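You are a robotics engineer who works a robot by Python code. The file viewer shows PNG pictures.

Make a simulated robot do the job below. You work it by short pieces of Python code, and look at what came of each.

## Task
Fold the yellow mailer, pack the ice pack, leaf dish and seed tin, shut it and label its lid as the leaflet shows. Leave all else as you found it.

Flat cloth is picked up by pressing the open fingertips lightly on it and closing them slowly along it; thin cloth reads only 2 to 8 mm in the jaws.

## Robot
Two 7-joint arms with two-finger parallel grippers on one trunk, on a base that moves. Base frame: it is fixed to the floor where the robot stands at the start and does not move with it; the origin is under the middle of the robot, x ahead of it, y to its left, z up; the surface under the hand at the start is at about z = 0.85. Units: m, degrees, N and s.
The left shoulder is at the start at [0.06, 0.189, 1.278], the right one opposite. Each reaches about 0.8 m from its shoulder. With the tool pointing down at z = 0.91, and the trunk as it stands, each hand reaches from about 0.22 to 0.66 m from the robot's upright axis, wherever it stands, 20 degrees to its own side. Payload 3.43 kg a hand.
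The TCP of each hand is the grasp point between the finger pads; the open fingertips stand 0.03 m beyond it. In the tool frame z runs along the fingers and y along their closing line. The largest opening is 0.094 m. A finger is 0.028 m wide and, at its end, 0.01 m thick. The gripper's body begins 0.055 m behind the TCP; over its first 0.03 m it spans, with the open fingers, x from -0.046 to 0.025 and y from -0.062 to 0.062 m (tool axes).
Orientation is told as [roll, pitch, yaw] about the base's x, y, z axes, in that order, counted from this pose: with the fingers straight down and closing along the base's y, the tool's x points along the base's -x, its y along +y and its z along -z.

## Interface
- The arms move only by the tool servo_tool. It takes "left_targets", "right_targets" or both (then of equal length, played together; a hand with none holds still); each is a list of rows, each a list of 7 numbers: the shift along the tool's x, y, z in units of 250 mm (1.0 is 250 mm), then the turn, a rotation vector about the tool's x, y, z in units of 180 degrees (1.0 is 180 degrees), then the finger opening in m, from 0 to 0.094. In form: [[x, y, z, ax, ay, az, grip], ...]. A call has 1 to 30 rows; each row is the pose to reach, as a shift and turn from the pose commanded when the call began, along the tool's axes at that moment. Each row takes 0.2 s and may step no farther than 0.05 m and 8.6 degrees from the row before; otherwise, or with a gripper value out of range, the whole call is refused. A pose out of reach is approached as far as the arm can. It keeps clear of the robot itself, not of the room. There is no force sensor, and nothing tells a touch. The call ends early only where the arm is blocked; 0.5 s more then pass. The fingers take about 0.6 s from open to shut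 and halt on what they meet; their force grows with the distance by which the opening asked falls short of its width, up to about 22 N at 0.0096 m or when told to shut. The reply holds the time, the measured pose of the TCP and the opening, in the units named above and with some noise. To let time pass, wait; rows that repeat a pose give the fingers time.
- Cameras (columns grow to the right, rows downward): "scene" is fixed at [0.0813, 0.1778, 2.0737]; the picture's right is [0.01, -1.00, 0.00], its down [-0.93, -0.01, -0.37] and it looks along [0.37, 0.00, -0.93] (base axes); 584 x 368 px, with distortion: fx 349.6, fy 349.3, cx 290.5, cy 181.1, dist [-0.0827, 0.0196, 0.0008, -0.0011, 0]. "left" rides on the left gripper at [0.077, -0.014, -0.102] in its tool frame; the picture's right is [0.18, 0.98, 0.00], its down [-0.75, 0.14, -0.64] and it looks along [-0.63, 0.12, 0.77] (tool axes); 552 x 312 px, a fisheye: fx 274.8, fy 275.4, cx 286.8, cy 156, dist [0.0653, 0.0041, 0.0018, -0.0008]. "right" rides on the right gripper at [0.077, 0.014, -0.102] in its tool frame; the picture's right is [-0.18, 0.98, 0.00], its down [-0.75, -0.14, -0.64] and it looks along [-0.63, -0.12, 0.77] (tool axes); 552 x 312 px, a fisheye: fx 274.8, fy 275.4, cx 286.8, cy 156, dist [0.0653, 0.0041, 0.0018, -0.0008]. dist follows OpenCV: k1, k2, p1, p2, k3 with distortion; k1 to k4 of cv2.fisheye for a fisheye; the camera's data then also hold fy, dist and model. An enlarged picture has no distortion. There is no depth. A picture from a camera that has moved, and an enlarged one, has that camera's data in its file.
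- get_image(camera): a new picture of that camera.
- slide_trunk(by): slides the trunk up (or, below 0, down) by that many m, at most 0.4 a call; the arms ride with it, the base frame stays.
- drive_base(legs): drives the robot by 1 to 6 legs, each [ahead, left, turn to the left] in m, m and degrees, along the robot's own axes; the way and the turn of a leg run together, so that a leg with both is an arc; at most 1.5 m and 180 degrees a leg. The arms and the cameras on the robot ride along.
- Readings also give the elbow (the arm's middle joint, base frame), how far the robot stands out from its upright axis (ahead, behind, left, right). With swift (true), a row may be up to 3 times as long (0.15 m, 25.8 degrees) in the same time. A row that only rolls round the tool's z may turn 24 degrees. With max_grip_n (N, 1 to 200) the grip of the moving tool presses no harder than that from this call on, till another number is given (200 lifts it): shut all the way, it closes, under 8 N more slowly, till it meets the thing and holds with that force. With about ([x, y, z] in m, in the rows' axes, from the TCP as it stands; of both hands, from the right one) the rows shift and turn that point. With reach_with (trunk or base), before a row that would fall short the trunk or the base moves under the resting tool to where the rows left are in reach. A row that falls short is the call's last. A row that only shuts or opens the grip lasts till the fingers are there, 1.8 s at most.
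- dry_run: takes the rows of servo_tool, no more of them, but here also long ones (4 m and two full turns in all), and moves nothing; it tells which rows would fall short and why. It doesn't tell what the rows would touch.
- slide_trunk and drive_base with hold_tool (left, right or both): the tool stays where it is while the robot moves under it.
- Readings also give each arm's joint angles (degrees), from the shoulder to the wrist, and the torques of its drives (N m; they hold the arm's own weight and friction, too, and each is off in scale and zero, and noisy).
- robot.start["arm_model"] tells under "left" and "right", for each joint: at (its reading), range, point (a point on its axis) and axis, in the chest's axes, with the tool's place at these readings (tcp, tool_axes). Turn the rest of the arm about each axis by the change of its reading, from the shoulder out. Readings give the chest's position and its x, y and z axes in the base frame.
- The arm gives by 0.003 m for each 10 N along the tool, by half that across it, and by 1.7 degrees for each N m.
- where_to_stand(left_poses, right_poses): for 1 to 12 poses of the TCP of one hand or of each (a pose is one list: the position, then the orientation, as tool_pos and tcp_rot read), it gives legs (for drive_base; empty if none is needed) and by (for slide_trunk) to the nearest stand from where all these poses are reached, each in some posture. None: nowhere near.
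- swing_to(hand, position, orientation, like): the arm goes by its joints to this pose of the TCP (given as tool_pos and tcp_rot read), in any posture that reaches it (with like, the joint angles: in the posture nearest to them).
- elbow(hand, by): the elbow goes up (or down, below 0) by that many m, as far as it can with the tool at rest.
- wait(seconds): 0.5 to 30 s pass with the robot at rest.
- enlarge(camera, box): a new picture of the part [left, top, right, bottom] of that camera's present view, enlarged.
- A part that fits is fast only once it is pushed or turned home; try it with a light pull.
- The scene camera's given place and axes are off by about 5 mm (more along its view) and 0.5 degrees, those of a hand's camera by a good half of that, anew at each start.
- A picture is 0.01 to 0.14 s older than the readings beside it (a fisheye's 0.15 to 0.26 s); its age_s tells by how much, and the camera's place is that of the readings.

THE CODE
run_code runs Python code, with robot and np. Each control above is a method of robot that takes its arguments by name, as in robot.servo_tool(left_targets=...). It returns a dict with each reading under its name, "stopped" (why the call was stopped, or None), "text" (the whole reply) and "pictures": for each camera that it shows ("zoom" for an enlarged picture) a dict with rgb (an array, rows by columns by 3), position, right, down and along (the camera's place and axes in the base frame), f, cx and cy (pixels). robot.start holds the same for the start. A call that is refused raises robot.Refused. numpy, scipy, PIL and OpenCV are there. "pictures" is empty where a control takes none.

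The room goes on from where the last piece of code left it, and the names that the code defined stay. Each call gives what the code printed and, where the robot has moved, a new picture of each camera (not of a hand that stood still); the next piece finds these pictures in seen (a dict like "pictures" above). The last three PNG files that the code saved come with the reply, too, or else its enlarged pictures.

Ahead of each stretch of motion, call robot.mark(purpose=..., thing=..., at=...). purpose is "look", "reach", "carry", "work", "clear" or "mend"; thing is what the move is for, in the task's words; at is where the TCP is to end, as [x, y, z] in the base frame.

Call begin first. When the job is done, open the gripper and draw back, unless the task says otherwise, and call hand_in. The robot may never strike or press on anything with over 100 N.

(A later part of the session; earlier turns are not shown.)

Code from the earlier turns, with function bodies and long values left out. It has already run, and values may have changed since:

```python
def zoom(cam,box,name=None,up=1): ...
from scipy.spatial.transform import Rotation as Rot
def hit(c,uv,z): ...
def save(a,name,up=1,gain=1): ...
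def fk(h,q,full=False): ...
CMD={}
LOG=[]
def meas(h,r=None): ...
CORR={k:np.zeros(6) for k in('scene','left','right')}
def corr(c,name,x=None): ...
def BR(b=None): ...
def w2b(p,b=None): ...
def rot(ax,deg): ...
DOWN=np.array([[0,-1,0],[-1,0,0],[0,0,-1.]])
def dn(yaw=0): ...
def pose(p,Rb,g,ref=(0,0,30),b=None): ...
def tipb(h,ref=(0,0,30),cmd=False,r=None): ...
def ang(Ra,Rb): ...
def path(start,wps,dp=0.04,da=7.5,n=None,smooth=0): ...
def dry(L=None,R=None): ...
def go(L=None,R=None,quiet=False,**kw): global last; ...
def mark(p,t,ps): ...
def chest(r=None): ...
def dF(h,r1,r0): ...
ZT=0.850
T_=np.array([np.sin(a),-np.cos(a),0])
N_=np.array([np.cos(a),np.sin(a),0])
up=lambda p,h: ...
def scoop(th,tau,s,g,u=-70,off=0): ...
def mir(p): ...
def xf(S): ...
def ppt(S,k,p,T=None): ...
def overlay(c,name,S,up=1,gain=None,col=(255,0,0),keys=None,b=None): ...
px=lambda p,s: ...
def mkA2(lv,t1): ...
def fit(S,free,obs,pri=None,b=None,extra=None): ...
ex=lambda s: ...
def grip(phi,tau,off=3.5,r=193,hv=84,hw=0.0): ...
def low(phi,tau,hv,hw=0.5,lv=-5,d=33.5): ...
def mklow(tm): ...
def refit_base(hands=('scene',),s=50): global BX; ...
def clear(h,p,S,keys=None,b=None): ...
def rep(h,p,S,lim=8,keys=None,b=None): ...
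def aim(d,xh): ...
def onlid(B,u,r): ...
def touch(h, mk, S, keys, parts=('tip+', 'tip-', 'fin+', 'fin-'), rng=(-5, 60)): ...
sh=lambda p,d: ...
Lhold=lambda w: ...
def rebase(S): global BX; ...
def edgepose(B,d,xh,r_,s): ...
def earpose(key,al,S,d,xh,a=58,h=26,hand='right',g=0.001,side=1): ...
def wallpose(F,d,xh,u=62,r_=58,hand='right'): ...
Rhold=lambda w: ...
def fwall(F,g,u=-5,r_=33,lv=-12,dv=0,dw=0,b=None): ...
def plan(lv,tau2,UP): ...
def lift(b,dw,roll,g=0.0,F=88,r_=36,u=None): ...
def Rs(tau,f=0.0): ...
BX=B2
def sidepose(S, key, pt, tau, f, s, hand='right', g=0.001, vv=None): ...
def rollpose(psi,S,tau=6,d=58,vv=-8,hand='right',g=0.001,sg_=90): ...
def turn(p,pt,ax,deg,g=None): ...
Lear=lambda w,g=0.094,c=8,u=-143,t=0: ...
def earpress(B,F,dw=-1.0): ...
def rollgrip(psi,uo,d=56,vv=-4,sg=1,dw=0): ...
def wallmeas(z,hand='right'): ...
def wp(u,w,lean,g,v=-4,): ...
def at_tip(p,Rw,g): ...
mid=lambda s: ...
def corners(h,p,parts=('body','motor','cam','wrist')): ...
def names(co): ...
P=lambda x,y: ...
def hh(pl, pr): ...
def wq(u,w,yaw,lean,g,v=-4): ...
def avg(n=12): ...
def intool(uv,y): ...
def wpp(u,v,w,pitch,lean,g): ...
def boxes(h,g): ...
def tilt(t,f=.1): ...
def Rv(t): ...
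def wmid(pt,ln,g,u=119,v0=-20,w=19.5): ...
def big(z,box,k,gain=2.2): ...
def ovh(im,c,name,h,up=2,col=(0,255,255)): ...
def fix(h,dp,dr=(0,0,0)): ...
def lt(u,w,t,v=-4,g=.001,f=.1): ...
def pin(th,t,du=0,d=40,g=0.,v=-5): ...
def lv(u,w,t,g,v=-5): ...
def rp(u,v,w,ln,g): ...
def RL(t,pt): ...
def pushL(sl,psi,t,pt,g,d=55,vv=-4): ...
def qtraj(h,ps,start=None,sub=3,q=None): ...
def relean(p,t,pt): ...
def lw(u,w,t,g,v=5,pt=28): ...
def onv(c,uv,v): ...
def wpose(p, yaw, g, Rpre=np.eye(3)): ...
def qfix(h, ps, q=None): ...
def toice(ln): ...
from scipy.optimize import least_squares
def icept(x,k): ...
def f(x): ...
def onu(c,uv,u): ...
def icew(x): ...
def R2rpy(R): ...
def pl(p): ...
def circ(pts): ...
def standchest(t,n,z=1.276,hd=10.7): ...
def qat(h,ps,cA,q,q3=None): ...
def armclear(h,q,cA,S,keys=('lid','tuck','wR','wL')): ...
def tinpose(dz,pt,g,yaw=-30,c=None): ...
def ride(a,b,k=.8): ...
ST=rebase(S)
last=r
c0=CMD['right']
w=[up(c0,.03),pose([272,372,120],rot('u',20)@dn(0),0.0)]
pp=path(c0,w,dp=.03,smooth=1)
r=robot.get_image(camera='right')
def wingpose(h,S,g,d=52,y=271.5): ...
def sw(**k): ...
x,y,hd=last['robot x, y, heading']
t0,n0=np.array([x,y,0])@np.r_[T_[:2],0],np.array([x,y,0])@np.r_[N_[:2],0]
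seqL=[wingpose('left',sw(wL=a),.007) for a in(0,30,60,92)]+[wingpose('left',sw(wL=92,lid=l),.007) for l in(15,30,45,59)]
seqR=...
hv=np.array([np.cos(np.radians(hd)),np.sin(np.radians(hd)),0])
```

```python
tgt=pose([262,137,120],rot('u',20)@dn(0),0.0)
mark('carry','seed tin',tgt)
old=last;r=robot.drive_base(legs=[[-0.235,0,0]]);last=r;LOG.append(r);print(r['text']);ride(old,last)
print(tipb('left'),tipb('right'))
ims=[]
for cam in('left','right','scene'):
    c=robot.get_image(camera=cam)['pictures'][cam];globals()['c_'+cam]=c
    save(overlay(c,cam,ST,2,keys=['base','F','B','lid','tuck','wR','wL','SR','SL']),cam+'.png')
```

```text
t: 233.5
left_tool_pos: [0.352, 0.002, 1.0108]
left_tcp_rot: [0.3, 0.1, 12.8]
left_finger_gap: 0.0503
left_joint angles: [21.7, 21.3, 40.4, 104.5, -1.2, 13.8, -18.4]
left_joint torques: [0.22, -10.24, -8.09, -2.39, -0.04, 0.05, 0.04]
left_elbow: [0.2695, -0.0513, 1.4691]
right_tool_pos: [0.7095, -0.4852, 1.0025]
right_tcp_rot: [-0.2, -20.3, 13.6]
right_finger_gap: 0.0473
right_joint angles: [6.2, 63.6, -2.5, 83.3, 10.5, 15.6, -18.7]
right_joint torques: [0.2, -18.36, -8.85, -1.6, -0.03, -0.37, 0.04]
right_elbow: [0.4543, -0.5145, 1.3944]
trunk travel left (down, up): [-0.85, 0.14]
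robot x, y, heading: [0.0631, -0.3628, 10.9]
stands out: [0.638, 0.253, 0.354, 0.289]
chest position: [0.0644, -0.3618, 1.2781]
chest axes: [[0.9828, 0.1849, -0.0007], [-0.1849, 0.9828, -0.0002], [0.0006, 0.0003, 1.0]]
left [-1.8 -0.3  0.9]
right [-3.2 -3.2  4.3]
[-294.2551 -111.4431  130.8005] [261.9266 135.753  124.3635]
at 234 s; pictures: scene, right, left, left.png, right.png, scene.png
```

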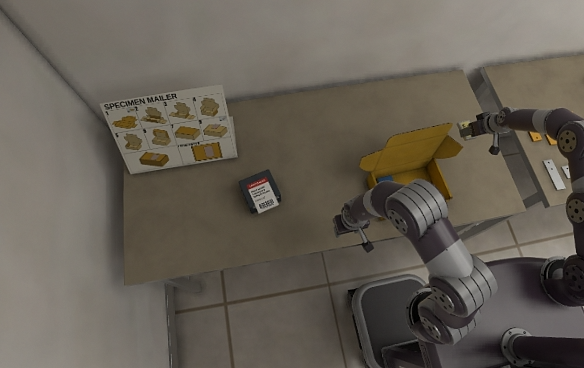

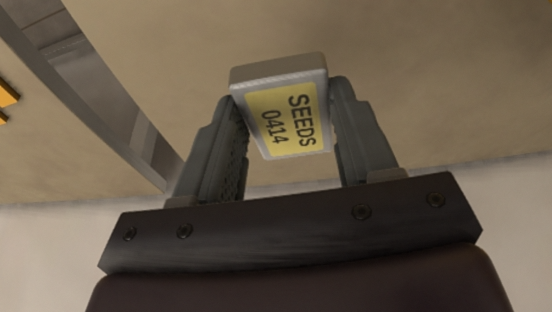

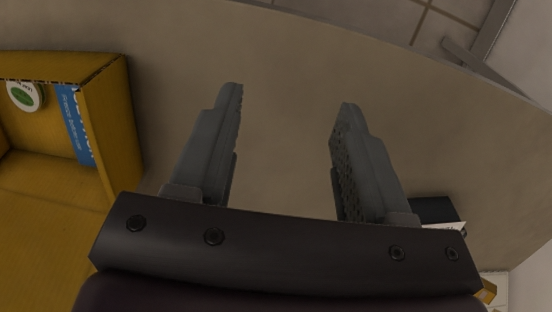

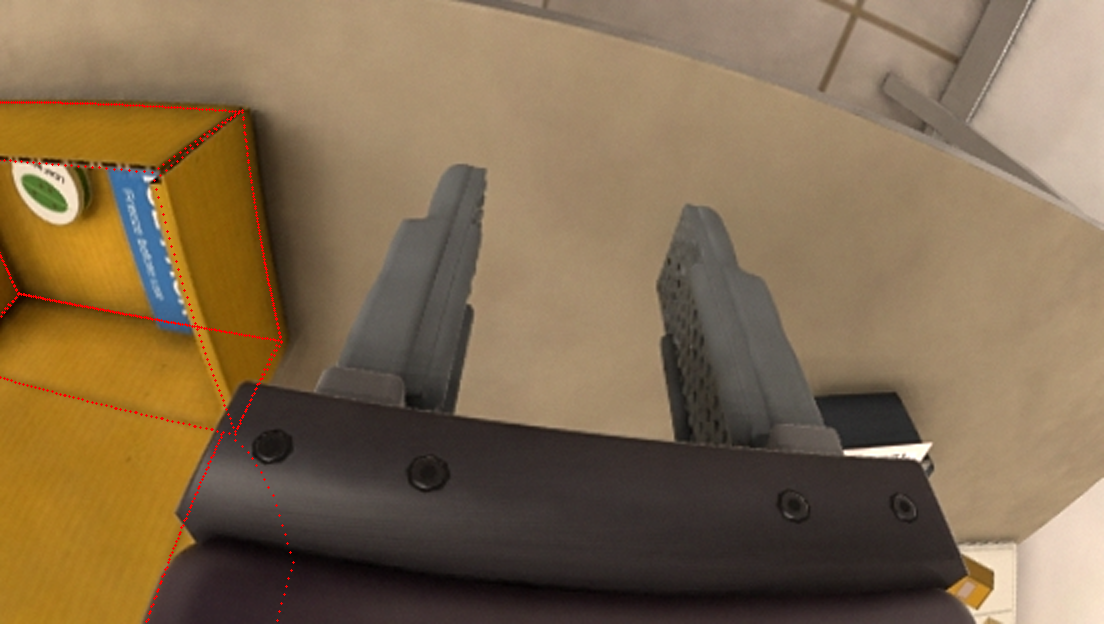

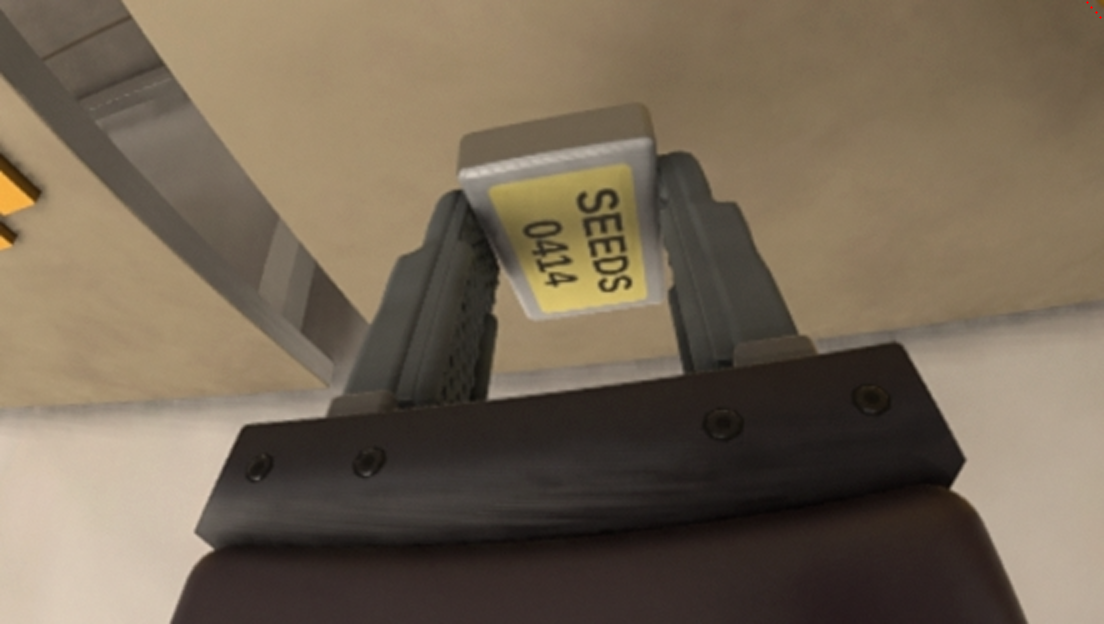

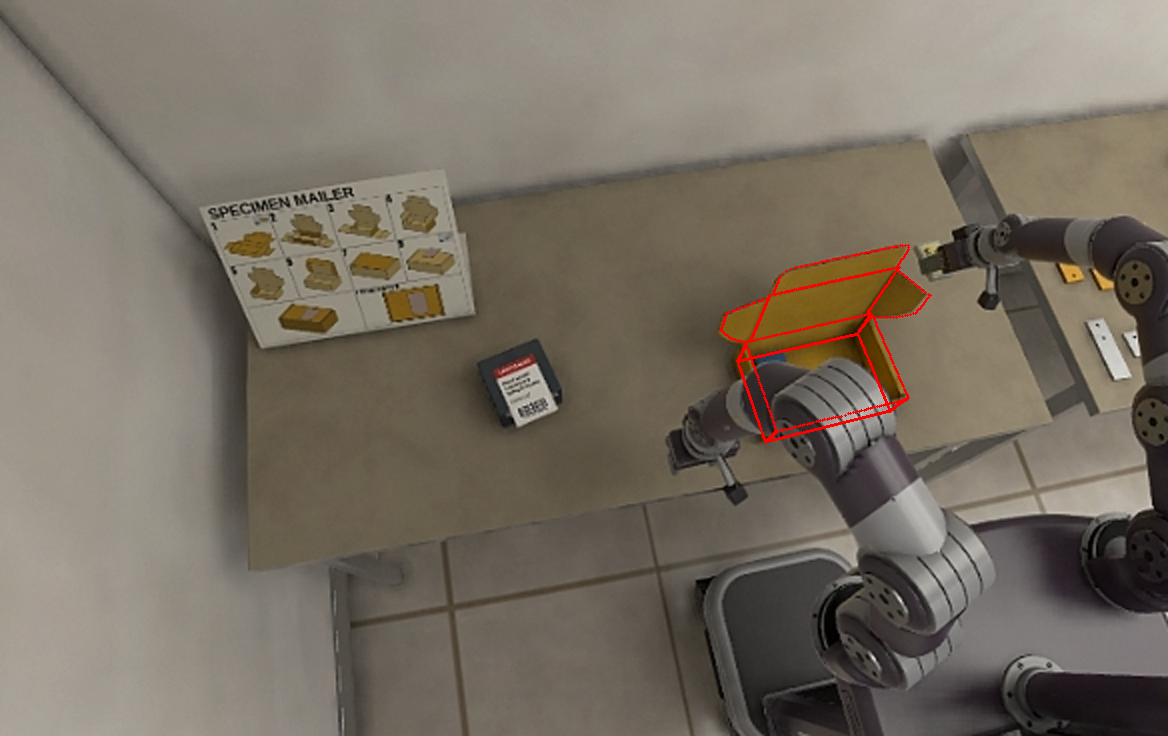

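```python
Rt=rot('u',20)@dn(0)
w=[pose([255,10,122],Rt,0.0),pose([205,-28,118],Rt,0.0),pose([110,-25,112],Rt,0.0),pose([52,8,98],Rt,0.0),pose([48,22,68],Rt,0.0)]
fin=pose([48,30,10],Rt,0.0)
pp=path(CMD['right'],w,dp=.036,smooth=1)
for p in pp+[fin]: print(w2b(p[0]+p[1]@[0,0,.03]).round(0),rep('right',(p[0],p[1],.048),ST,20))
r=dry(R=pp+path(pp[-1],[fin]))
assert 'every row' in r['text']
mark('carry','seed tin',fin)
go(R=pp)
c=robot.get_image(camera='right')['pictures']['right'];save(overlay(c,'right',ST,2,keys=['base','F','B','lid','SR','IR']),'a.png')
```

```text
[260. 101. 123.] 
[258.  66. 123.] 
[253.  33. 122.] 
[240.   4. 121.] 
[215. -16. 119.] 
[183. -25. 117.] 
[149. -26. 114.] 
[115. -22. 111.] 
[ 84.  -9. 105.] 
[60.  7. 93.] 
[48. 22. 68.] 
[48. 30. 10.] tip+/base:3 tip-/base:3 tip+/table:5 tip-/table:5 bar/sR:10 bar/IR:10 cam/F:15 bar/SR:16 body/IR:18 body/sR:18 bar/eFR:18
dry: every row is in reach
t 236.2 stopped None chest z 1.2765
  right [ 0.5527 -0.3002  0.943 ] [-0.4, -20.1, 13.4] gap 0.0473 err [ 2.7  2.7 -3.2] [-0.3 -0.2  0.1] 
     q [-23.6, 46.9, 31.2, 84.6, 77.1, -7.6, -57.3] tq [0.29, -15.83, -7.75, -0.49, -0.12, -0.15, 0.05]
at 236 s; pictures: scene, right, a.png
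```

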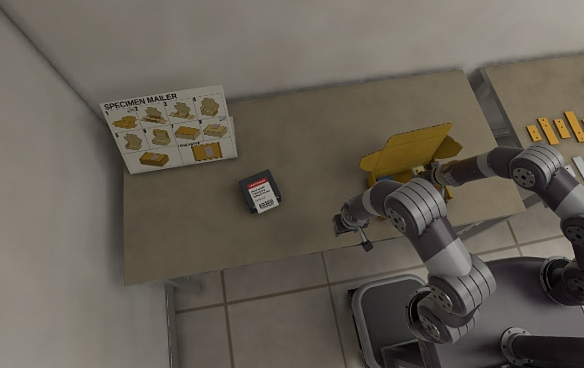

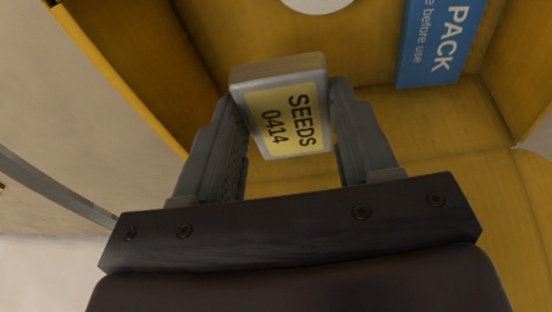

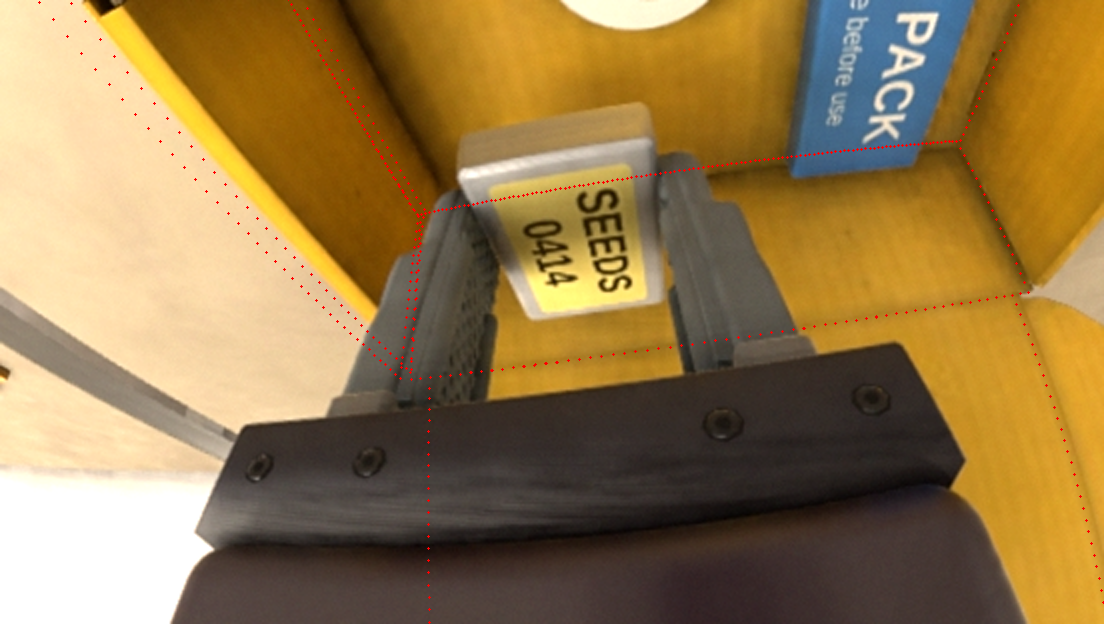

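```python
c=robot.get_image(camera='right')['pictures']['right'];cc=corr(c,'right')
for n,q,wz in [('R top inner a',(128,5),79),('R top inner b',(378,303),79),('R top outer a',(100,20),79),('R top outer b',(372,322),79),('R foot a',(345,10),2),('R foot b',(440,185),2),('BL foot',(958,143),2),('L foot',(1015,20),2),('L top back',(1030,288),79),('L top inner',(1100,197),79),('ice far L',(915,165),21),('ice far R',(790,178),21),('dish',(635,30),16)]:
    print(n,w2b(hit(cc,P(*q),ZT+wz/1000)).round(1))
save(c['rgb'],'a.png',2,1.8)
c2=robot.get_image(camera='left')['pictures']['left'];cc2=corr(c2,'left')
for n,q,wz in [('FL foot',(245,110),0),('BL foot',(283,342),0),('L top outer a',(163,182),79),('L top outer b',(228,400),79),('BR foot',(18,293),2)]:
    print(n,w2b(hit(cc2,P(*q),ZT+wz/1000)).round(1))
save(c2['rgb'],'b.png',2,1.8)
print(CORR,tipb('right'),tipb('right',cmd=True))
```

```text
R top inner a [107.7 -69.   79. ]
R top inner b [106.7  31.1  79. ]
R top outer a [115.  -69.1  79. ]
R top outer b [113.8  40.7  79. ]
R foot a [107.9 -19.4   2. ]
R foot b [106.7  65.1   2. ]
BL foot [-122.8   81.6    2. ]
L foot [-124.2   16.2    2. ]
L top back [-118.8   81.3   79. ]
L top inner [-114.7   26.8   79. ]
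ice far L [-87.7  72.1  21. ]
ice far R [-32.7  71.9  21. ]
dish [22.   1.8 16. ]
FL foot [-126.7  -81.1    0. ]
BL foot [-126.6   82.4    0. ]
L top outer a [-129.9  -80.7   79. ]
L top outer b [-129.6   51.8   79. ]
BR foot [118.9  78.6   2. ]
{'scene': array([0.0044, 0.0034, 0.0022, 0.0108, 0.0009, 0.0115]), 'left': array([-0.0028, -0.0045,  0.0042, -0.0007,  0.0049, -0.0053]), 'right': array([-0.0011,  0.0019,  0.0029, -0.0022,  0.0059, -0.0001])} [46.1375 25.2679 64.8279] [48. 22. 68.]
at 236 s; pictures: a.png, b.png
```

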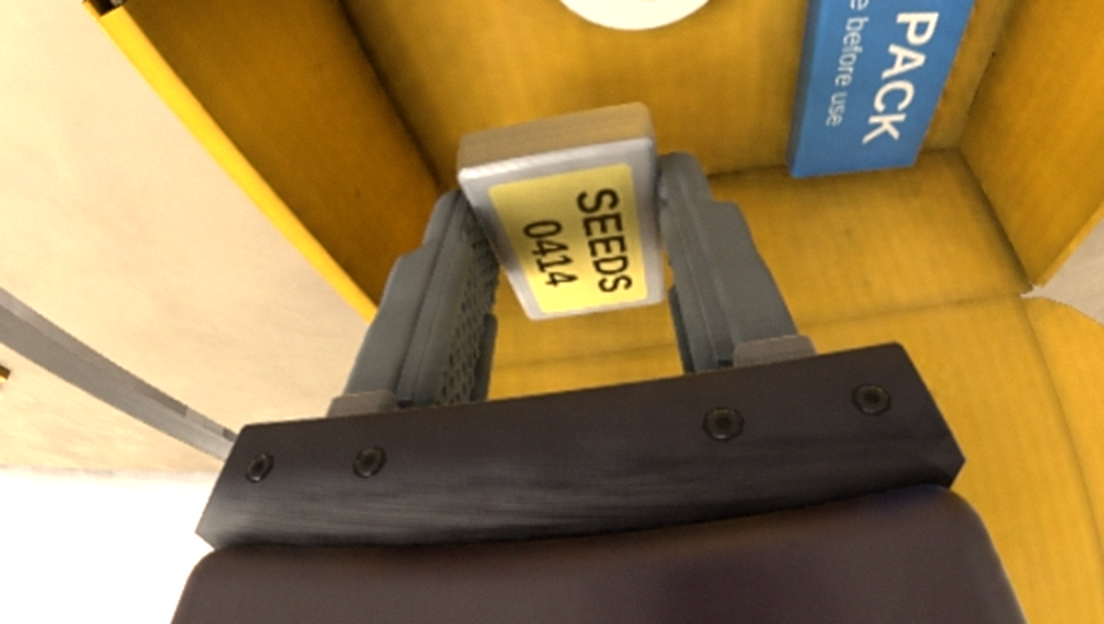

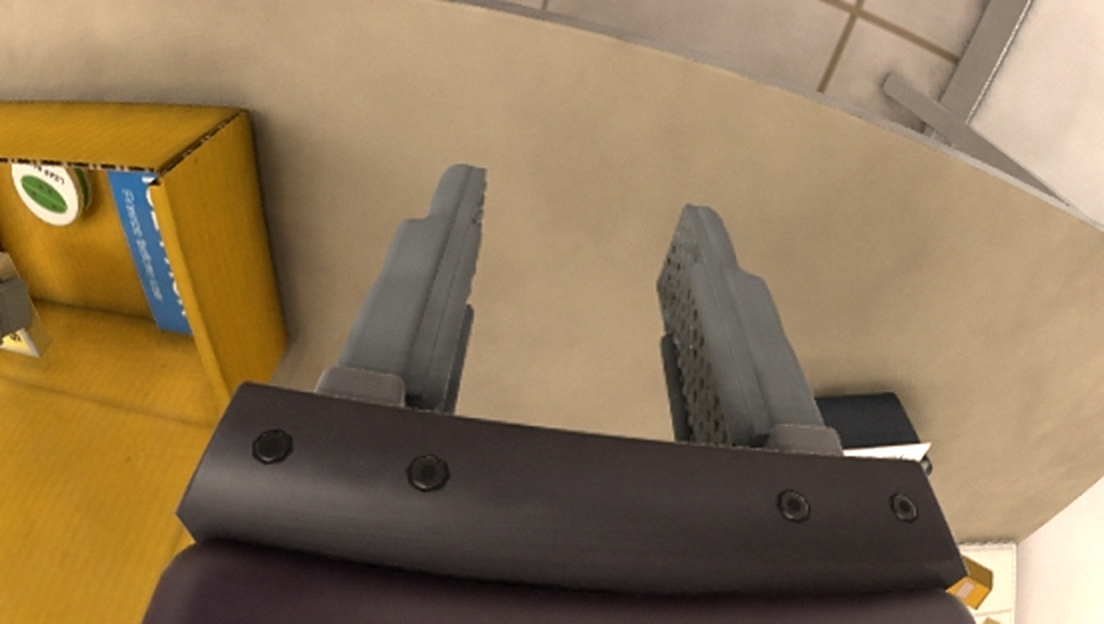

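```python
tb=tipb('right');print(tb)
z=zoom('right',[150,0,462,200],'a.png',2);print(z['rgb'].shape)
for n,q,wz in [('near top R',(462,178),19),('near top L',(655,140),19),('far top R',(530,320),19),('far top L',(666,302),19),('near foot R',(465,135),0),('near foot L',(645,103),0)]:
    print(n,(w2b(hit(cc,P(*q),ZT+(tb[2]-8+wz)/1000))-tb).round(1))
for n,q,wz in [('back foot 1',(720,176),2),('back foot 2',(785,168),2),('back foot 3',(940,150),2),('dish1',(560,0),15),('dish2',(635,30),15),('dish3',(708,0),15),('hinge',(520,363),78),('hinge',(800,323),78),('hinge',(1015,293),78)]:
    print(n,w2b(hit(cc,P(*q),ZT+wz/1000)).round(1))
```

```text
[46.1375 25.2679 64.8279]
(552, 552, 3)
near top R [ 21.3 -32.5  11. ]
near top L [-21.1 -34.   11. ]
far top R [21.7 33.  11. ]
far top L [-21.3  33.6  11. ]
near foot R [ 23.2 -28.6  -8. ]
near foot L [-21.4 -28.6  -8. ]
back foot 1 [-9.4 86.8  2. ]
back foot 2 [-38.4  86.9   2. ]
back foot 3 [-114.4   85.3    2. ]
dish1 [ 41.9 -11.7  15. ]
dish2 [21.9  2.4 15. ]
dish3 [-0.2 -4.6 15. ]
hinge [77.8 83.8 78. ]
hinge [-22.1  82.5  78. ]
hinge [-114.4   85.5   78. ]
at 236 s; pictures: a.png
```

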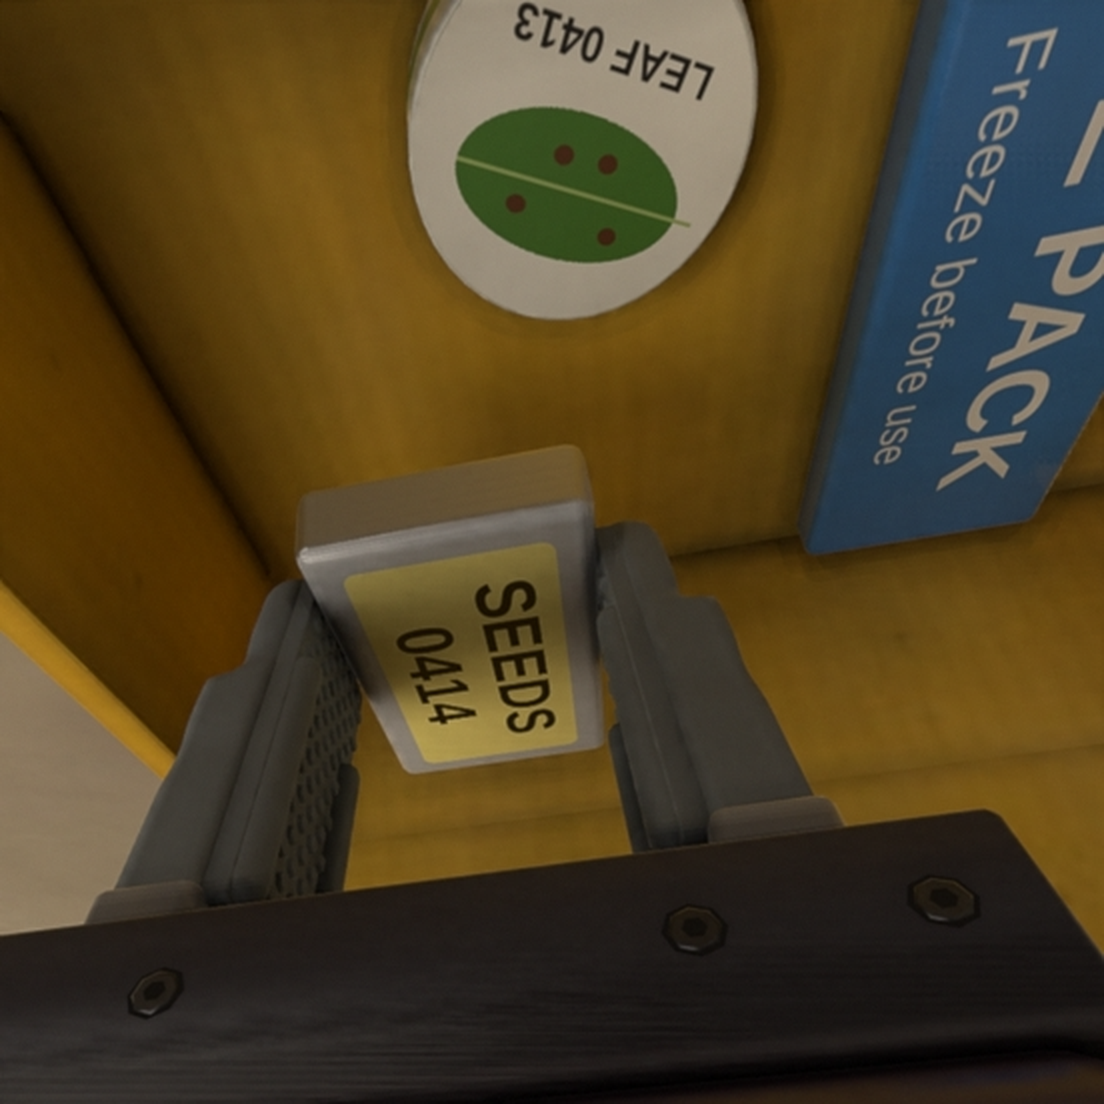

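```python
fix('right',(2.3,2.3,-2.8))
fin=pose([41,36,10],Rt,0.0)
pp=path(CMD['right'],[pose([41,35,38],Rt,0.0),fin],dp=.02)
r=dry(R=pp);assert 'every row' in r['text']
mark('carry','seed tin',fin)
r0=last;go(R=pp);print(tipb('right'),dF('right',last,r0))
z=zoom('right',[150,0,462,200],'a.png',2)
```

```text
dry: every row is in reach
t 237.2 stopped None chest z 1.2778
  right [ 0.5624 -0.2937  0.89  ] [-0.3, -20.3, 13.3] gap 0.0473 err [ 0.3 -0.8  1.8] [-0.2 -0.4 -0. ] 
     q [-23.5, 57.0, 32.2, 73.8, 74.8, -7.6, -55.1] tq [0.92, -14.62, -6.8, 0.19, 0.05, -0.07, -0.04]
[41.991  36.2944 11.8637] [ 0.8033 -0.822  -1.5802]
at 237 s; pictures: scene, right, a.png
```

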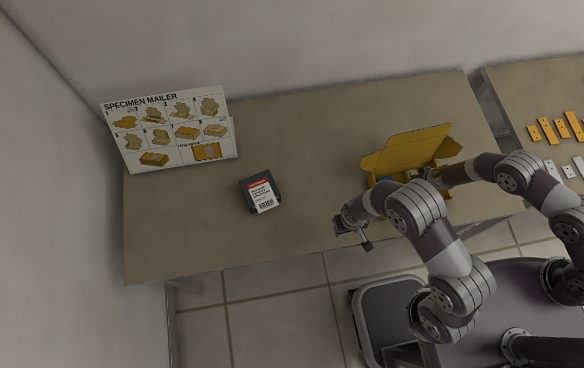

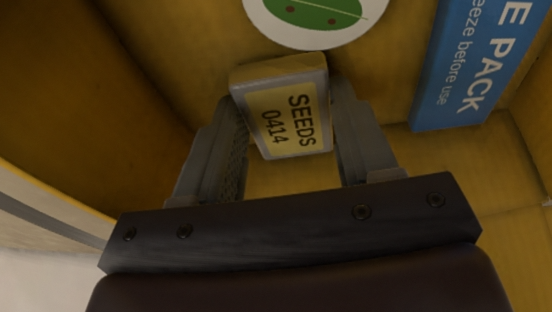

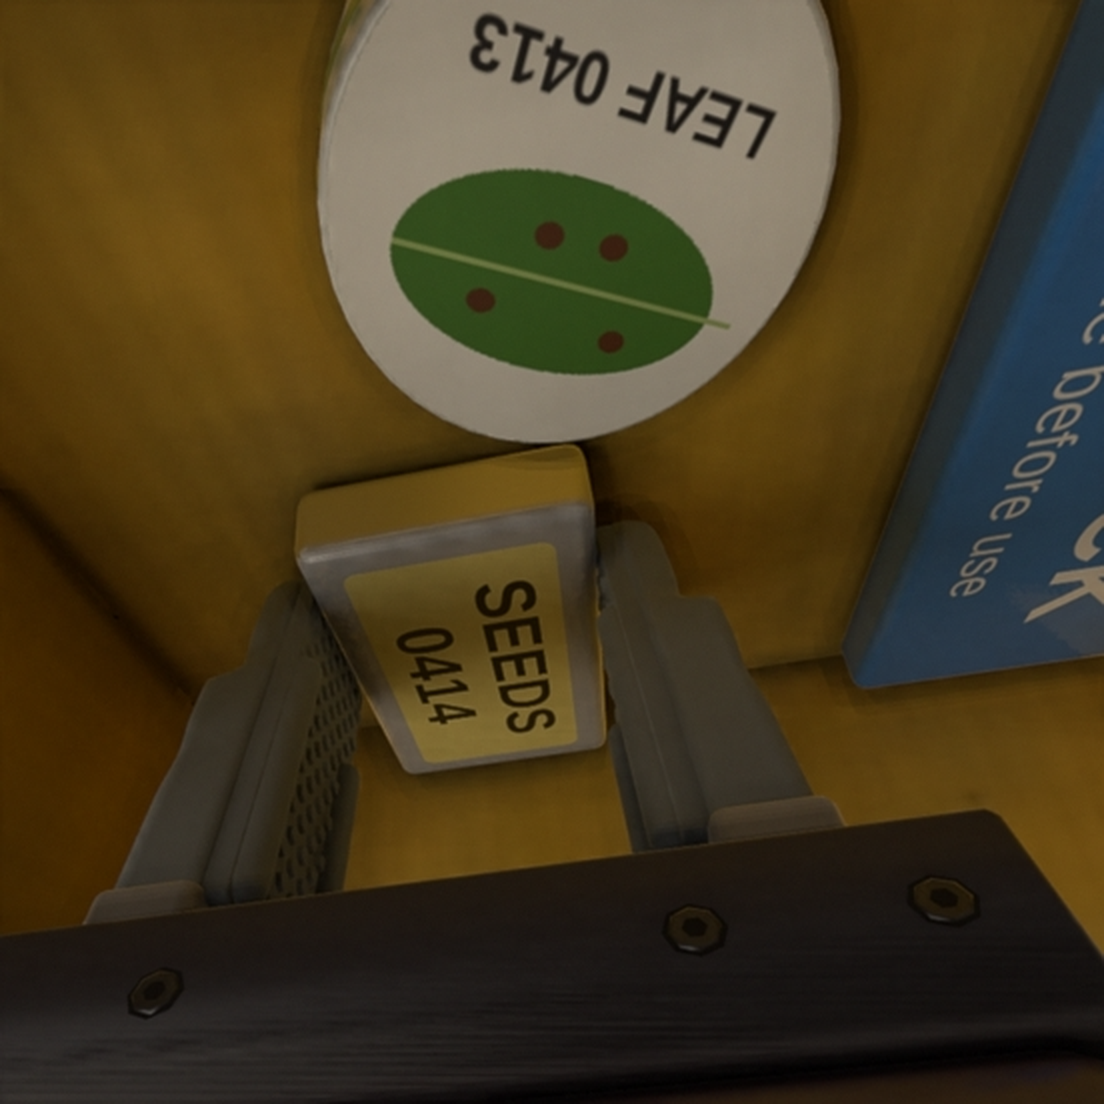

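```python
p=CMD['right'];mark('clear','seed tin',up(p,.085))
go(R=[(p[0]-[0,0,.001],p[1],.058),(p[0]-[0,0,.001],p[1],.064)])
old=last;r=robot.slide_trunk(by=0.085);last=r;LOG.append(r);print(r['text'])
dz=r['chest position'][2]-old['chest position'][2];print(dz)
for h in('left','right'):
    CMD[h][0]=CMD[h][0]+[0,0,.085];print(h,(meas(h)[0]-CMD[h][0])*1000,tipb(h))
c=robot.get_image(camera='right')['pictures']['right'];save(c['rgb'],'a.png',2,1.6)
```

```text
t 238.9 stopped None chest z 1.2777
  right [ 0.5626 -0.2961  0.8884] [-0.6, -20.4, 13.5] gap 0.0644 err [ 0.5 -3.2  1.2] [-0.5 -0.5  0.1] 
     q [-23.5, 56.8, 33.7, 72.6, 74.0, -7.9, -54.3] tq [-0.03, -17.09, -7.18, -0.26, 0.03, -0.31, 0.04]
t: 240.5
left_tool_pos: [0.3534, 0.0037, 1.0942]
left_tcp_rot: [0.2, 0.3, 12.8]
left_finger_gap: 0.0503
left_joint angles: [21.7, 21.8, 39.3, 105.2, -1.3, 13.8, -18.4]
left_joint torques: [0.63, -11.1, -7.55, -1.83, 0.0, 0.0, -0.07]
left_elbow: [0.269, -0.0525, 1.5547]
right_tool_pos: [0.563, -0.2942, 0.9719]
right_tcp_rot: [-0.6, -20.4, 13.5]
right_finger_gap: 0.0644
right_joint angles: [-23.6, 55.5, 36.0, 70.9, 79.0, -7.8, -59.2]
right_joint torques: [0.59, -16.81, -7.27, -0.26, -0.14, -0.2, 0.05]
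right_elbow: [0.3965, -0.375, 1.413]
trunk travel left (down, up): [-0.935, 0.055]
robot x, y, heading: [0.0632, -0.3628, 10.9]
stands out: [0.529, 0.253, 0.355, 0.274]
chest position: [0.0665, -0.3612, 1.3601]
chest axes: [[0.9828, 0.1848, -0.0022], [-0.1848, 0.9828, -0.0011], [0.0019, 0.0015, 1.0]]
0.08240000000000003
left [ 1.0387  1.6358 -1.42  ] [-295.5386 -109.7968  214.2006]
right [ 0.9373 -1.2948 -0.2908] [42.7354 36.8142 93.7831]
at 240 s; pictures: scene, right, left, a.png
```

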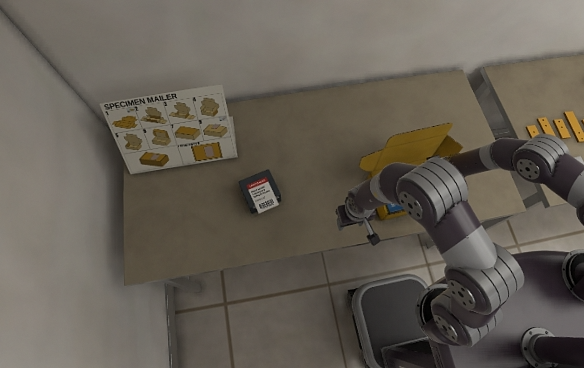

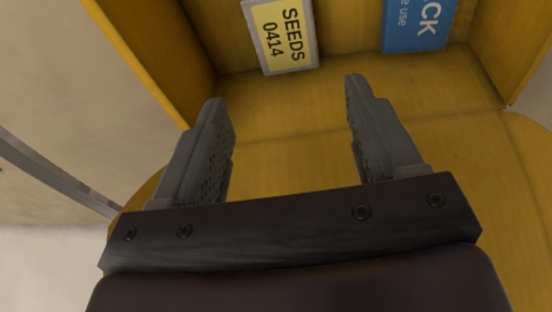

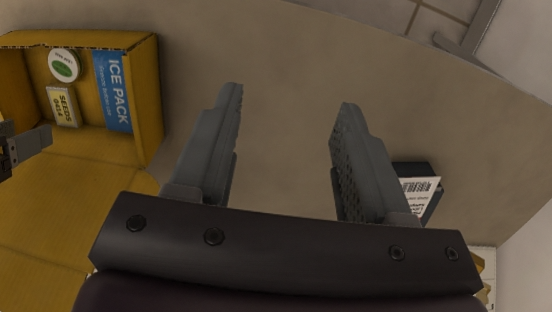

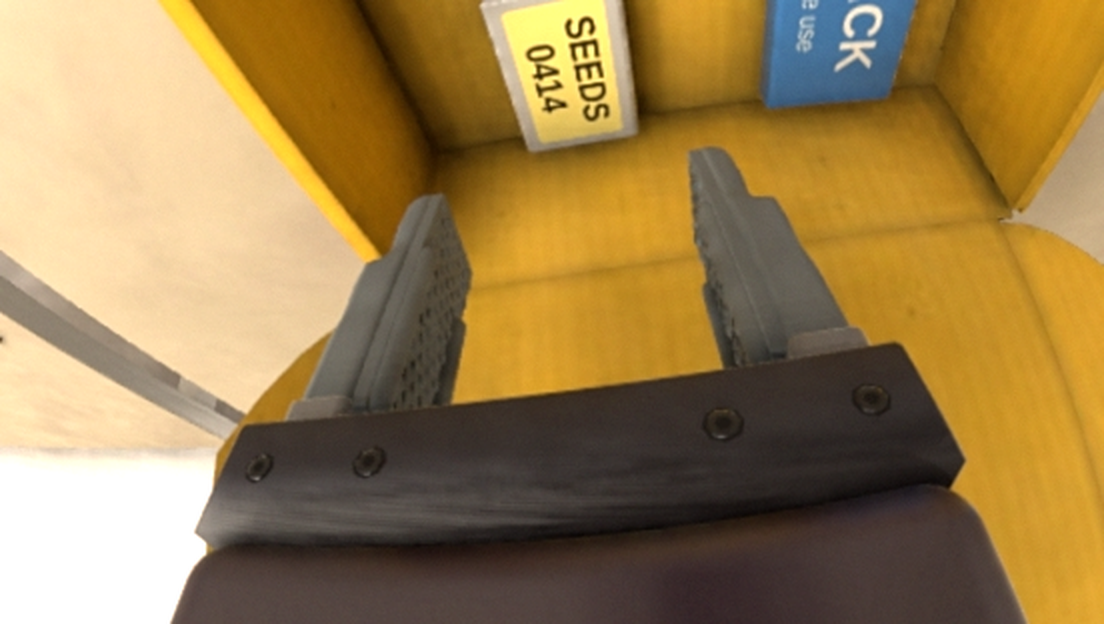

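```python
zl=zoom('left',[0,0,220,312]);print(zl['rgb'].shape)
save(overlay(zl,'left',ST,2,keys=['base','F','B','lid','SL','SR','wL','wR']),'a.png')
cr=robot.get_image(camera='right')['pictures']['right']
save(overlay(cr,'right',sw(du=-6),2,keys=['base','F','B','lid','SL','SR','wL','wR']),'b.png')
```

```text
(552, 552, 3)
at 240 s; pictures: a.png, b.png
```

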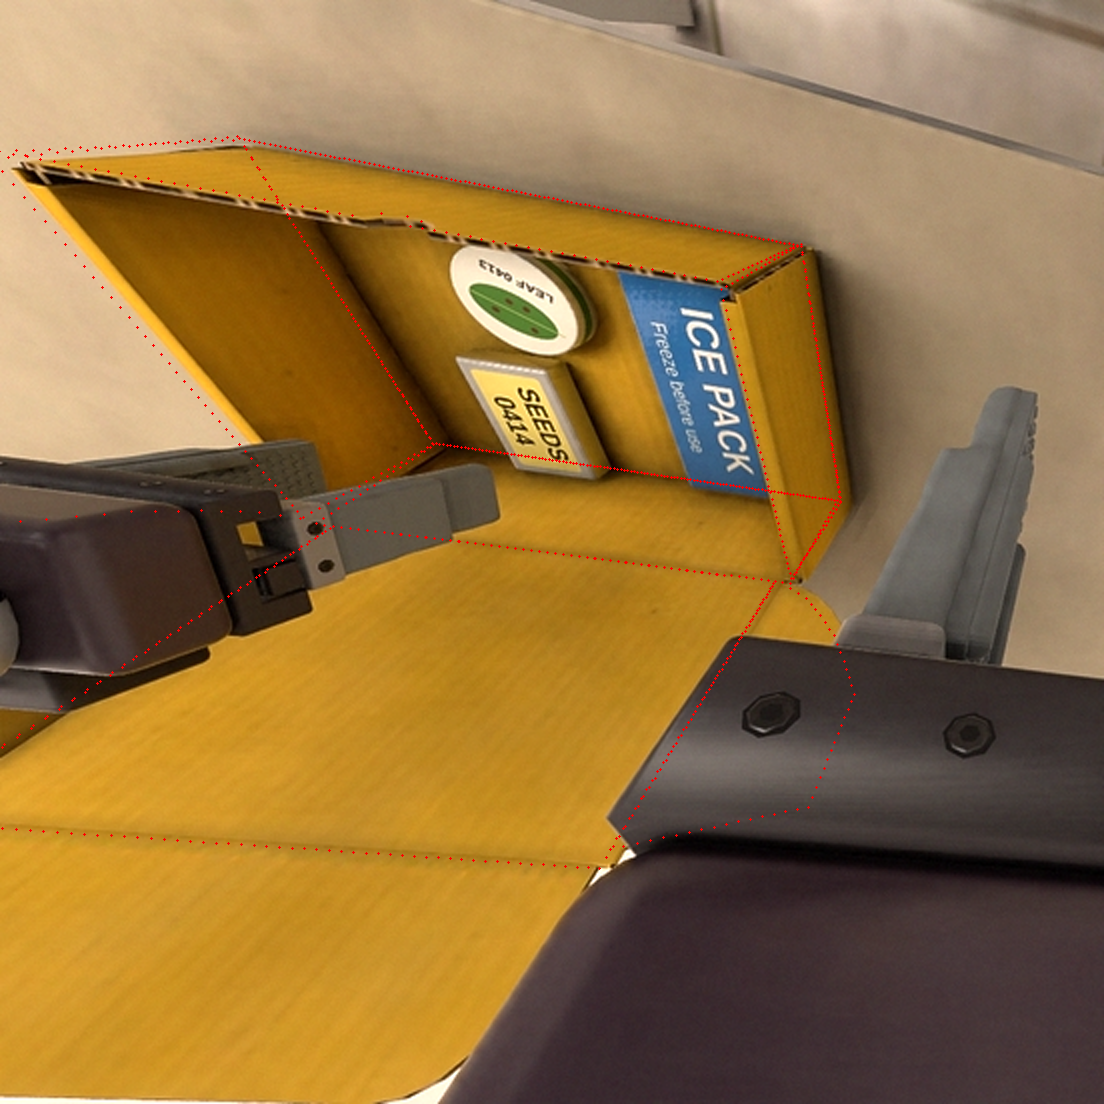

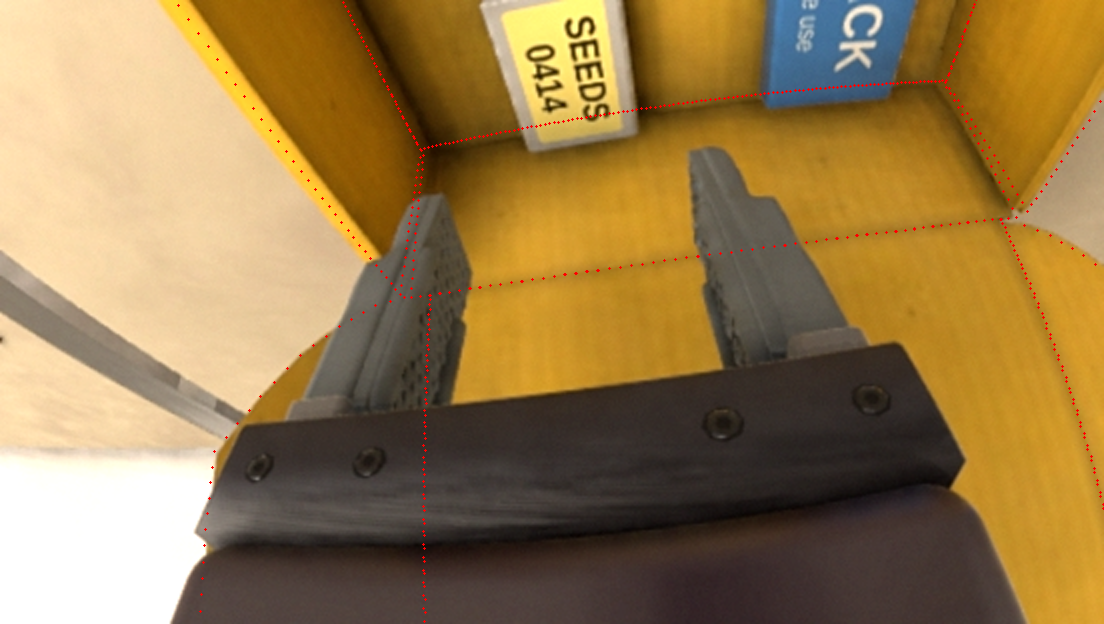

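```python
oL=[(zl,'left',P(806,248),'F',(-122,-81)),(zl,'left',P(246,148),'F',(122,-81)),(zl,'left',P(726,285),'F',(-122,-157)),(zl,'left',P(20,162),'F',(122,-157)),(zl,'left',P(855,508),'base',(-125,82,0)),(zl,'left',P(598,867),'lid',(-109,316.4)),(zl,'left',P(797,582),'B',(-122,158))]
oR=[(cr,'right',P(1000,220),'lid',(-114,158)),(cr,'right',P(437,155),'base',(116.5,80,2)),(cr,'right',P(935,85),'base',(-116.5,80,2))]
fr=['du','dv','yaw','B','F','lid']
SL_=fit(ST,fr,oL,pri={'B':3,'F':3});SR_=fit(ST,['du','dv','yaw','B'],oR,pri={'B':3,'yaw':1});SA=fit(ST,fr,oL+oR,pri={'B':3,'F':3})
ST=rebase(SA);print(BX,ST)
```

```text
{'du': -5.2, 'dv': 2.8, 'yaw': 0.5, 'B': 88.0, 'F': 86.7, 'lid': -1.5} res [1.1 3.6 0.4 0.3 3.6 0.  0.8]
{'du': -6.2, 'dv': 3.9, 'yaw': 0.7, 'B': 86.4} res [0.1 1.  1. ]
{'du': -5.5, 'dv': 3.2, 'yaw': 0.7, 'B': 87.5, 'F': 86.4, 'lid': -0.5} res [1.2 3.8 0.5 0.5 3.3 0.1 1.4 0.9 1.1 1.5]
{'c': array([ 0.5297, -0.2536]), 'a': 13.860962882410686} {'B': 87.45148050741524, 'F': 86.40118850381107, 'wR': 45.78996783410733, 'du': 0, 'dv': 0, 'yaw': 0, 'lid': -0.4743843658111672, 'eBR': 90, 'eFR': 90, 'eBL': 90, 'eFL': 90, 'SR': 90, 'sR': 90, 'IR': 90, 'SL': 90, 'sL': 90, 'IL': 90, 'wL': 0.1765952888254419}
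at 240 s; pictures: none, as the robot has not moved
```

```python
def back(p,d,g=None): return (p[0]-p[1]@[0,0,d/1000],p[1],p[2] if g is None else g)
gL=wingpose('left',ST,.036,d=53);gR=wingpose('right',ST,.036,d=53)
preL,preR=back(gL,34),back(gR,34)
wL_=[pose([-240,10,232],dn(-50),.04),preL]
wR_=[pose([62,18,165],rot('u',12)@dn(10),.055),pose([105,18,228],rot('u',4)@dn(28),.04),preR]
pL=path(CMD['left'],wL_,smooth=1);pR=path(CMD['right'],wR_,n=len(pL),smooth=1);pL=path(CMD['left'],wL_,n=len(pR),smooth=1)
for a,b in zip(pL+[gL],pR+[gR]): print(w2b(a[0]+a[1]@[0,0,.03]).round(0),rep('left',a,ST,20),'|',w2b(b[0]+b[1]@[0,0,.03]).round(0),rep('right',b,ST,20))
r=dry(pL+[gL],pR+[gR])
print(qfix('left',pL+[gL]).round(0));print(qfix('right',pR+[gR]).round(0))
```

```text
[-283.  -93.  218.]  | [ 51.  28. 116.] 
[-275.  -74.  221.]  | [ 56.  24. 137.] 
[-268.  -56.  223.]  | [ 61.  20. 158.] 
[-260.  -38.  226.]  | [ 69.  18. 174.] 
[-252.  -19.  228.]  | [ 78.  18. 189.] 
[-244.   -1.  230.]  | [ 87.  18. 202.] 
[-234.   15.  231.]  | [ 97.  18. 216.] 
[-221.   31.  230.]  | [107.  21. 225.] 
[-207.   46.  229.]  | [117.  28. 228.] tip-/wR:14
[-194.   62.  228.]  | [128.  37. 228.] tip-/wR:9
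[-180.   77.  226.] tip+/wL:15 | [139.  45. 227.] tip-/wR:10
[-166.   92.  225.] tip+/wL:19 tip-/wL:19 | [150.  54. 227.] tip-/wR:19 tip+/wR:19
[-166.   90.  191.] motor/tuck:11 fin+/wL:14 fin-/wL:14 tip+/wL:17 tip-/wL:17 | [150.  52. 193.] motor/tuck:10 fin-/wR:14 fin+/wR:15 tip-/wR:17 tip+/wR:17
dry: right hand would fall short: row 5, 6, 7, 8, 9, 10, 11, 12, 13 (row 5: joint 5 at its end (1 is at the shoulder); short by 0.011 m and 3.0 degrees; another posture of the arm reaches the last pose; with reach_with the robot looks for a place from which the rows are in reach)
[[ 19.  22.  39. 102.  -1.  17. -24.]
 [ 17.  23.  39.  98.  -0.  20. -30.]
 [ 15.  24.  39.  94.  -0.  23. -35.]
 [ 14.  26.  39.  89.  -0.  26. -41.]
 [ 12.  27.  39.  85.  -0.  29. -47.]
 [ 11.  29.  39.  80.  -0.  32. -53.]
 [  9.  31.  39.  75.   0.  35. -59.]
 [  7.  33.  39.  69.   0.  39. -64.]
 [  5.  36.  39.  64.   0.  42. -70.]
 [  4.  39.  39.  57.   0.  46. -76.]
 [  2.  43.  39.  50.   0.  51. -81.]
 [  0.  47.  39.  41.   0.  56. -87.]
 [  0.  51.  39.  40.   0.  53. -87.]]
[[ -23.   51.   36.   73.  118.   -6. -103.]
 [ -22.   47.   36.   75.  148.   -9. -137.]
 [ -21.   44.   36.   76.  163.  -13. -156.]
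 [ -19.   41.   36.   76.  170.  -16. -168.]
 [ -18.   39.   36.   76.  174.  -20. -177.]
 [ -16.   37.   36.   75.  177.  -24. -185.]
 [ -15.   36.   36.   75.  178.  -28. -191.]
 [ -13.   35.   36.   72.  179.  -32. -198.]
 [ -12.   37.   36.   69.  180.  -37. -204.]
 [ -10.   39.   36.   64.  180.  -41. -210.]
 [  -9.   41.   36.   58.  180.  -46. -215.]
 [  -7.   44.   36.   52.  180.  -51. -220.]
 [  -7.   48.   36.   51.  180.  -48. -220.]]
at 240 s; pictures: scene
```

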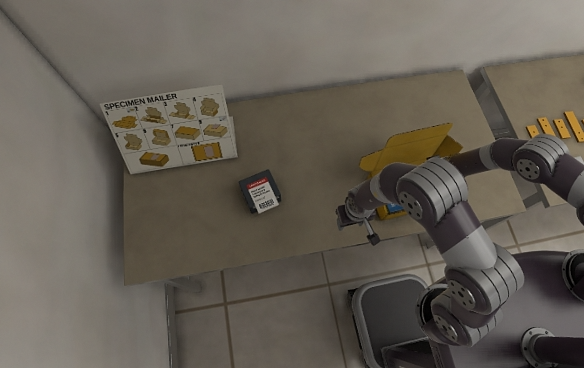

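```python
def wristpath(h,ps,qend,s=None,q=None):
    # fingertips follow ps; the wrist's joints run straight from where they are to qend
    c,A=chest();q=np.array(last[h+'_joint angles'],float) if q is None else np.array(q,float);q0=q.copy();out=[];Q=[]
    Pm,Rm=fk(h,q0)[:2];Rc=(A@Rm).T@CMD[h][1]
    for i,p in enumerate(ps):
        t=(i+1)/len(ps) if s is None else s[i];w=q0[4:]+(np.array(qend)[4:]-q0[4:])*t;tip=p[0]+p[1]@[0,0,.03]
        def f(x):
            P_,R_=fk(h,np.r_[x[0],x[1],q0[2],x[2],w])[:2];return (A@(P_+R_@[0,0,.03])+c-tip)*1000
        x=least_squares(f,q[[0,1,3]]).x;q=np.r_[x[0],x[1],q0[2],x[2],w];R=A@fk(h,q)[1];out.append((tip-R@[0,0,.03],R,p[2]));Q.append(q)
    return out,np.array(Q)
qe=qfix('right',[preR],q=[-7,44,36,52,0,51,-40])[0];print(qe.round(0))
wR_=[pose([62,18,165],dn(),.055),pose([105,12,232],dn(),.04),pose([138,38,238],dn(),.038),preR]
wR_=[(p[0]+p[1]@[0,0,.03]-preR[1]@[0,0,.03],preR[1],p[2]) for p in wR_]
st=(CMD['right'][0]+CMD['right'][1]@[0,0,.03]-preR[1]@[0,0,.03],preR[1],CMD['right'][2])
tp=path(st,wR_,n=12,smooth=1)
pR,Q=wristpath('right',tp,qe);pR[-1]=preR;print(Q.round(0))
wL_=[pose([-245,10,236],dn(-50),.04),pose([-185,78,238],dn(-82),.038),preL]
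pL=path(CMD['left'],wL_,n=12,smooth=1);print(len(pL))
pv=CMD['right']
for b in pR: print(w2b(b[0]+b[1]@[0,0,.03]).round(0),(b[1][:,2]@BR()).round(2),round(ang(pv[1],b[1]),1),rep('right',b,ST,25));pv=b
r=dry(pL+[gL],pR+[gR])
```

```text
[ -7.  44.  36.  52.   0.  51. -40.]
[[-21.  52.  36.  74.  72.  -3. -58.]
 [-19.  48.  36.  77.  66.   2. -56.]
 [-16.  45.  36.  79.  59.   7. -54.]
 [-14.  42.  36.  80.  53.  12. -53.]
 [-12.  40.  36.  80.  46.  17. -51.]
 [-10.  38.  36.  79.  40.  21. -50.]
 [ -8.  36.  36.  78.  33.  26. -48.]
 [ -7.  35.  36.  76.  27.  31. -47.]
 [ -6.  35.  36.  72.  20.  36. -45.]
 [ -6.  37.  36.  67.  13.  41. -43.]
 [ -6.  40.  36.  60.   7.  46. -42.]
 [ -7.  44.  36.  52.   0.  51. -40.]]
12
[ 50.  29. 112.] [-0.05  0.32 -0.95] 4.4 
[ 54.  25. 129.] [-0.11  0.29 -0.95] 4.6 
[ 58.  22. 147.] [-0.16  0.25 -0.95] 4.5 
[ 63.  19. 164.] [-0.2   0.22 -0.95] 4.4 
[ 71.  17. 180.] [-0.23  0.18 -0.96] 4.1 
[ 81.  15. 195.] [-0.25  0.14 -0.96] 4.1 
[ 91.  14. 210.] [-0.25  0.1  -0.96] 4.4 
[102.  14. 224.] [-0.24  0.06 -0.97] 4.7 
[114.  20. 232.] [-0.2   0.03 -0.98] 4.9 tip-/wR:21
[127.  30. 235.] [-0.15 -0.   -0.99] 5.2 tip-/wR:16
[140.  42. 234.] [-0.08 -0.03 -1.  ] 5.8 tip-/wR:15
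[150.  54. 227.] [-0.   -0.05 -1.  ] 6.3 tip-/wR:19 tip+/wR:19 motor/tuck:21
dry: every row is in reach
at 240 s; pictures: scene
```

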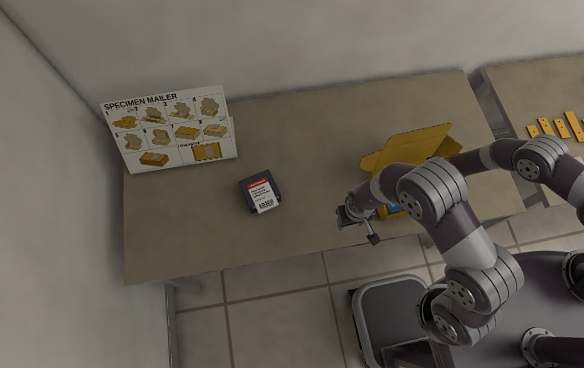

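```python
mark('reach','lid wings',gR)
go(pL,pR)
for cam in('left','right'):
    c=robot.get_image(camera=cam)['pictures'][cam];globals()['c_'+cam]=c
    save(overlay(c,cam,ST,2,keys=['B','lid','tuck','wR','wL','SR','SL']),cam+'.png')
```

```text
t 244.5 stopped None chest z 1.3611
  left [ 0.5803 -0.0693  1.1041] [-2.8, 0.1, -76.0] gap 0.0361 err [-0.4  0.3 -1.1] [ 0.1 -0.2 -0. ] 
     q [0.4, 53.9, 17.3, 62.7, 0.0, 48.8, -87.2] tq [0.78, -16.67, -10.14, -4.22, -0.01, 0.06, -0.03]
  right [ 0.6196 -0.3867  1.1083] [1.6, 2.4, 58.1] gap 0.0359 err [-0.4 -0.4  1.1] [-0.5 -0.3  0. ] 
     q [-7.5, 57.0, 3.4, 78.4, -0.5, 44.0, -39.4] tq [0.66, -18.37, -8.37, -1.13, 0.01, 0.03, -0.03]
at 245 s; pictures: scene, right, left, left.png, right.png
```

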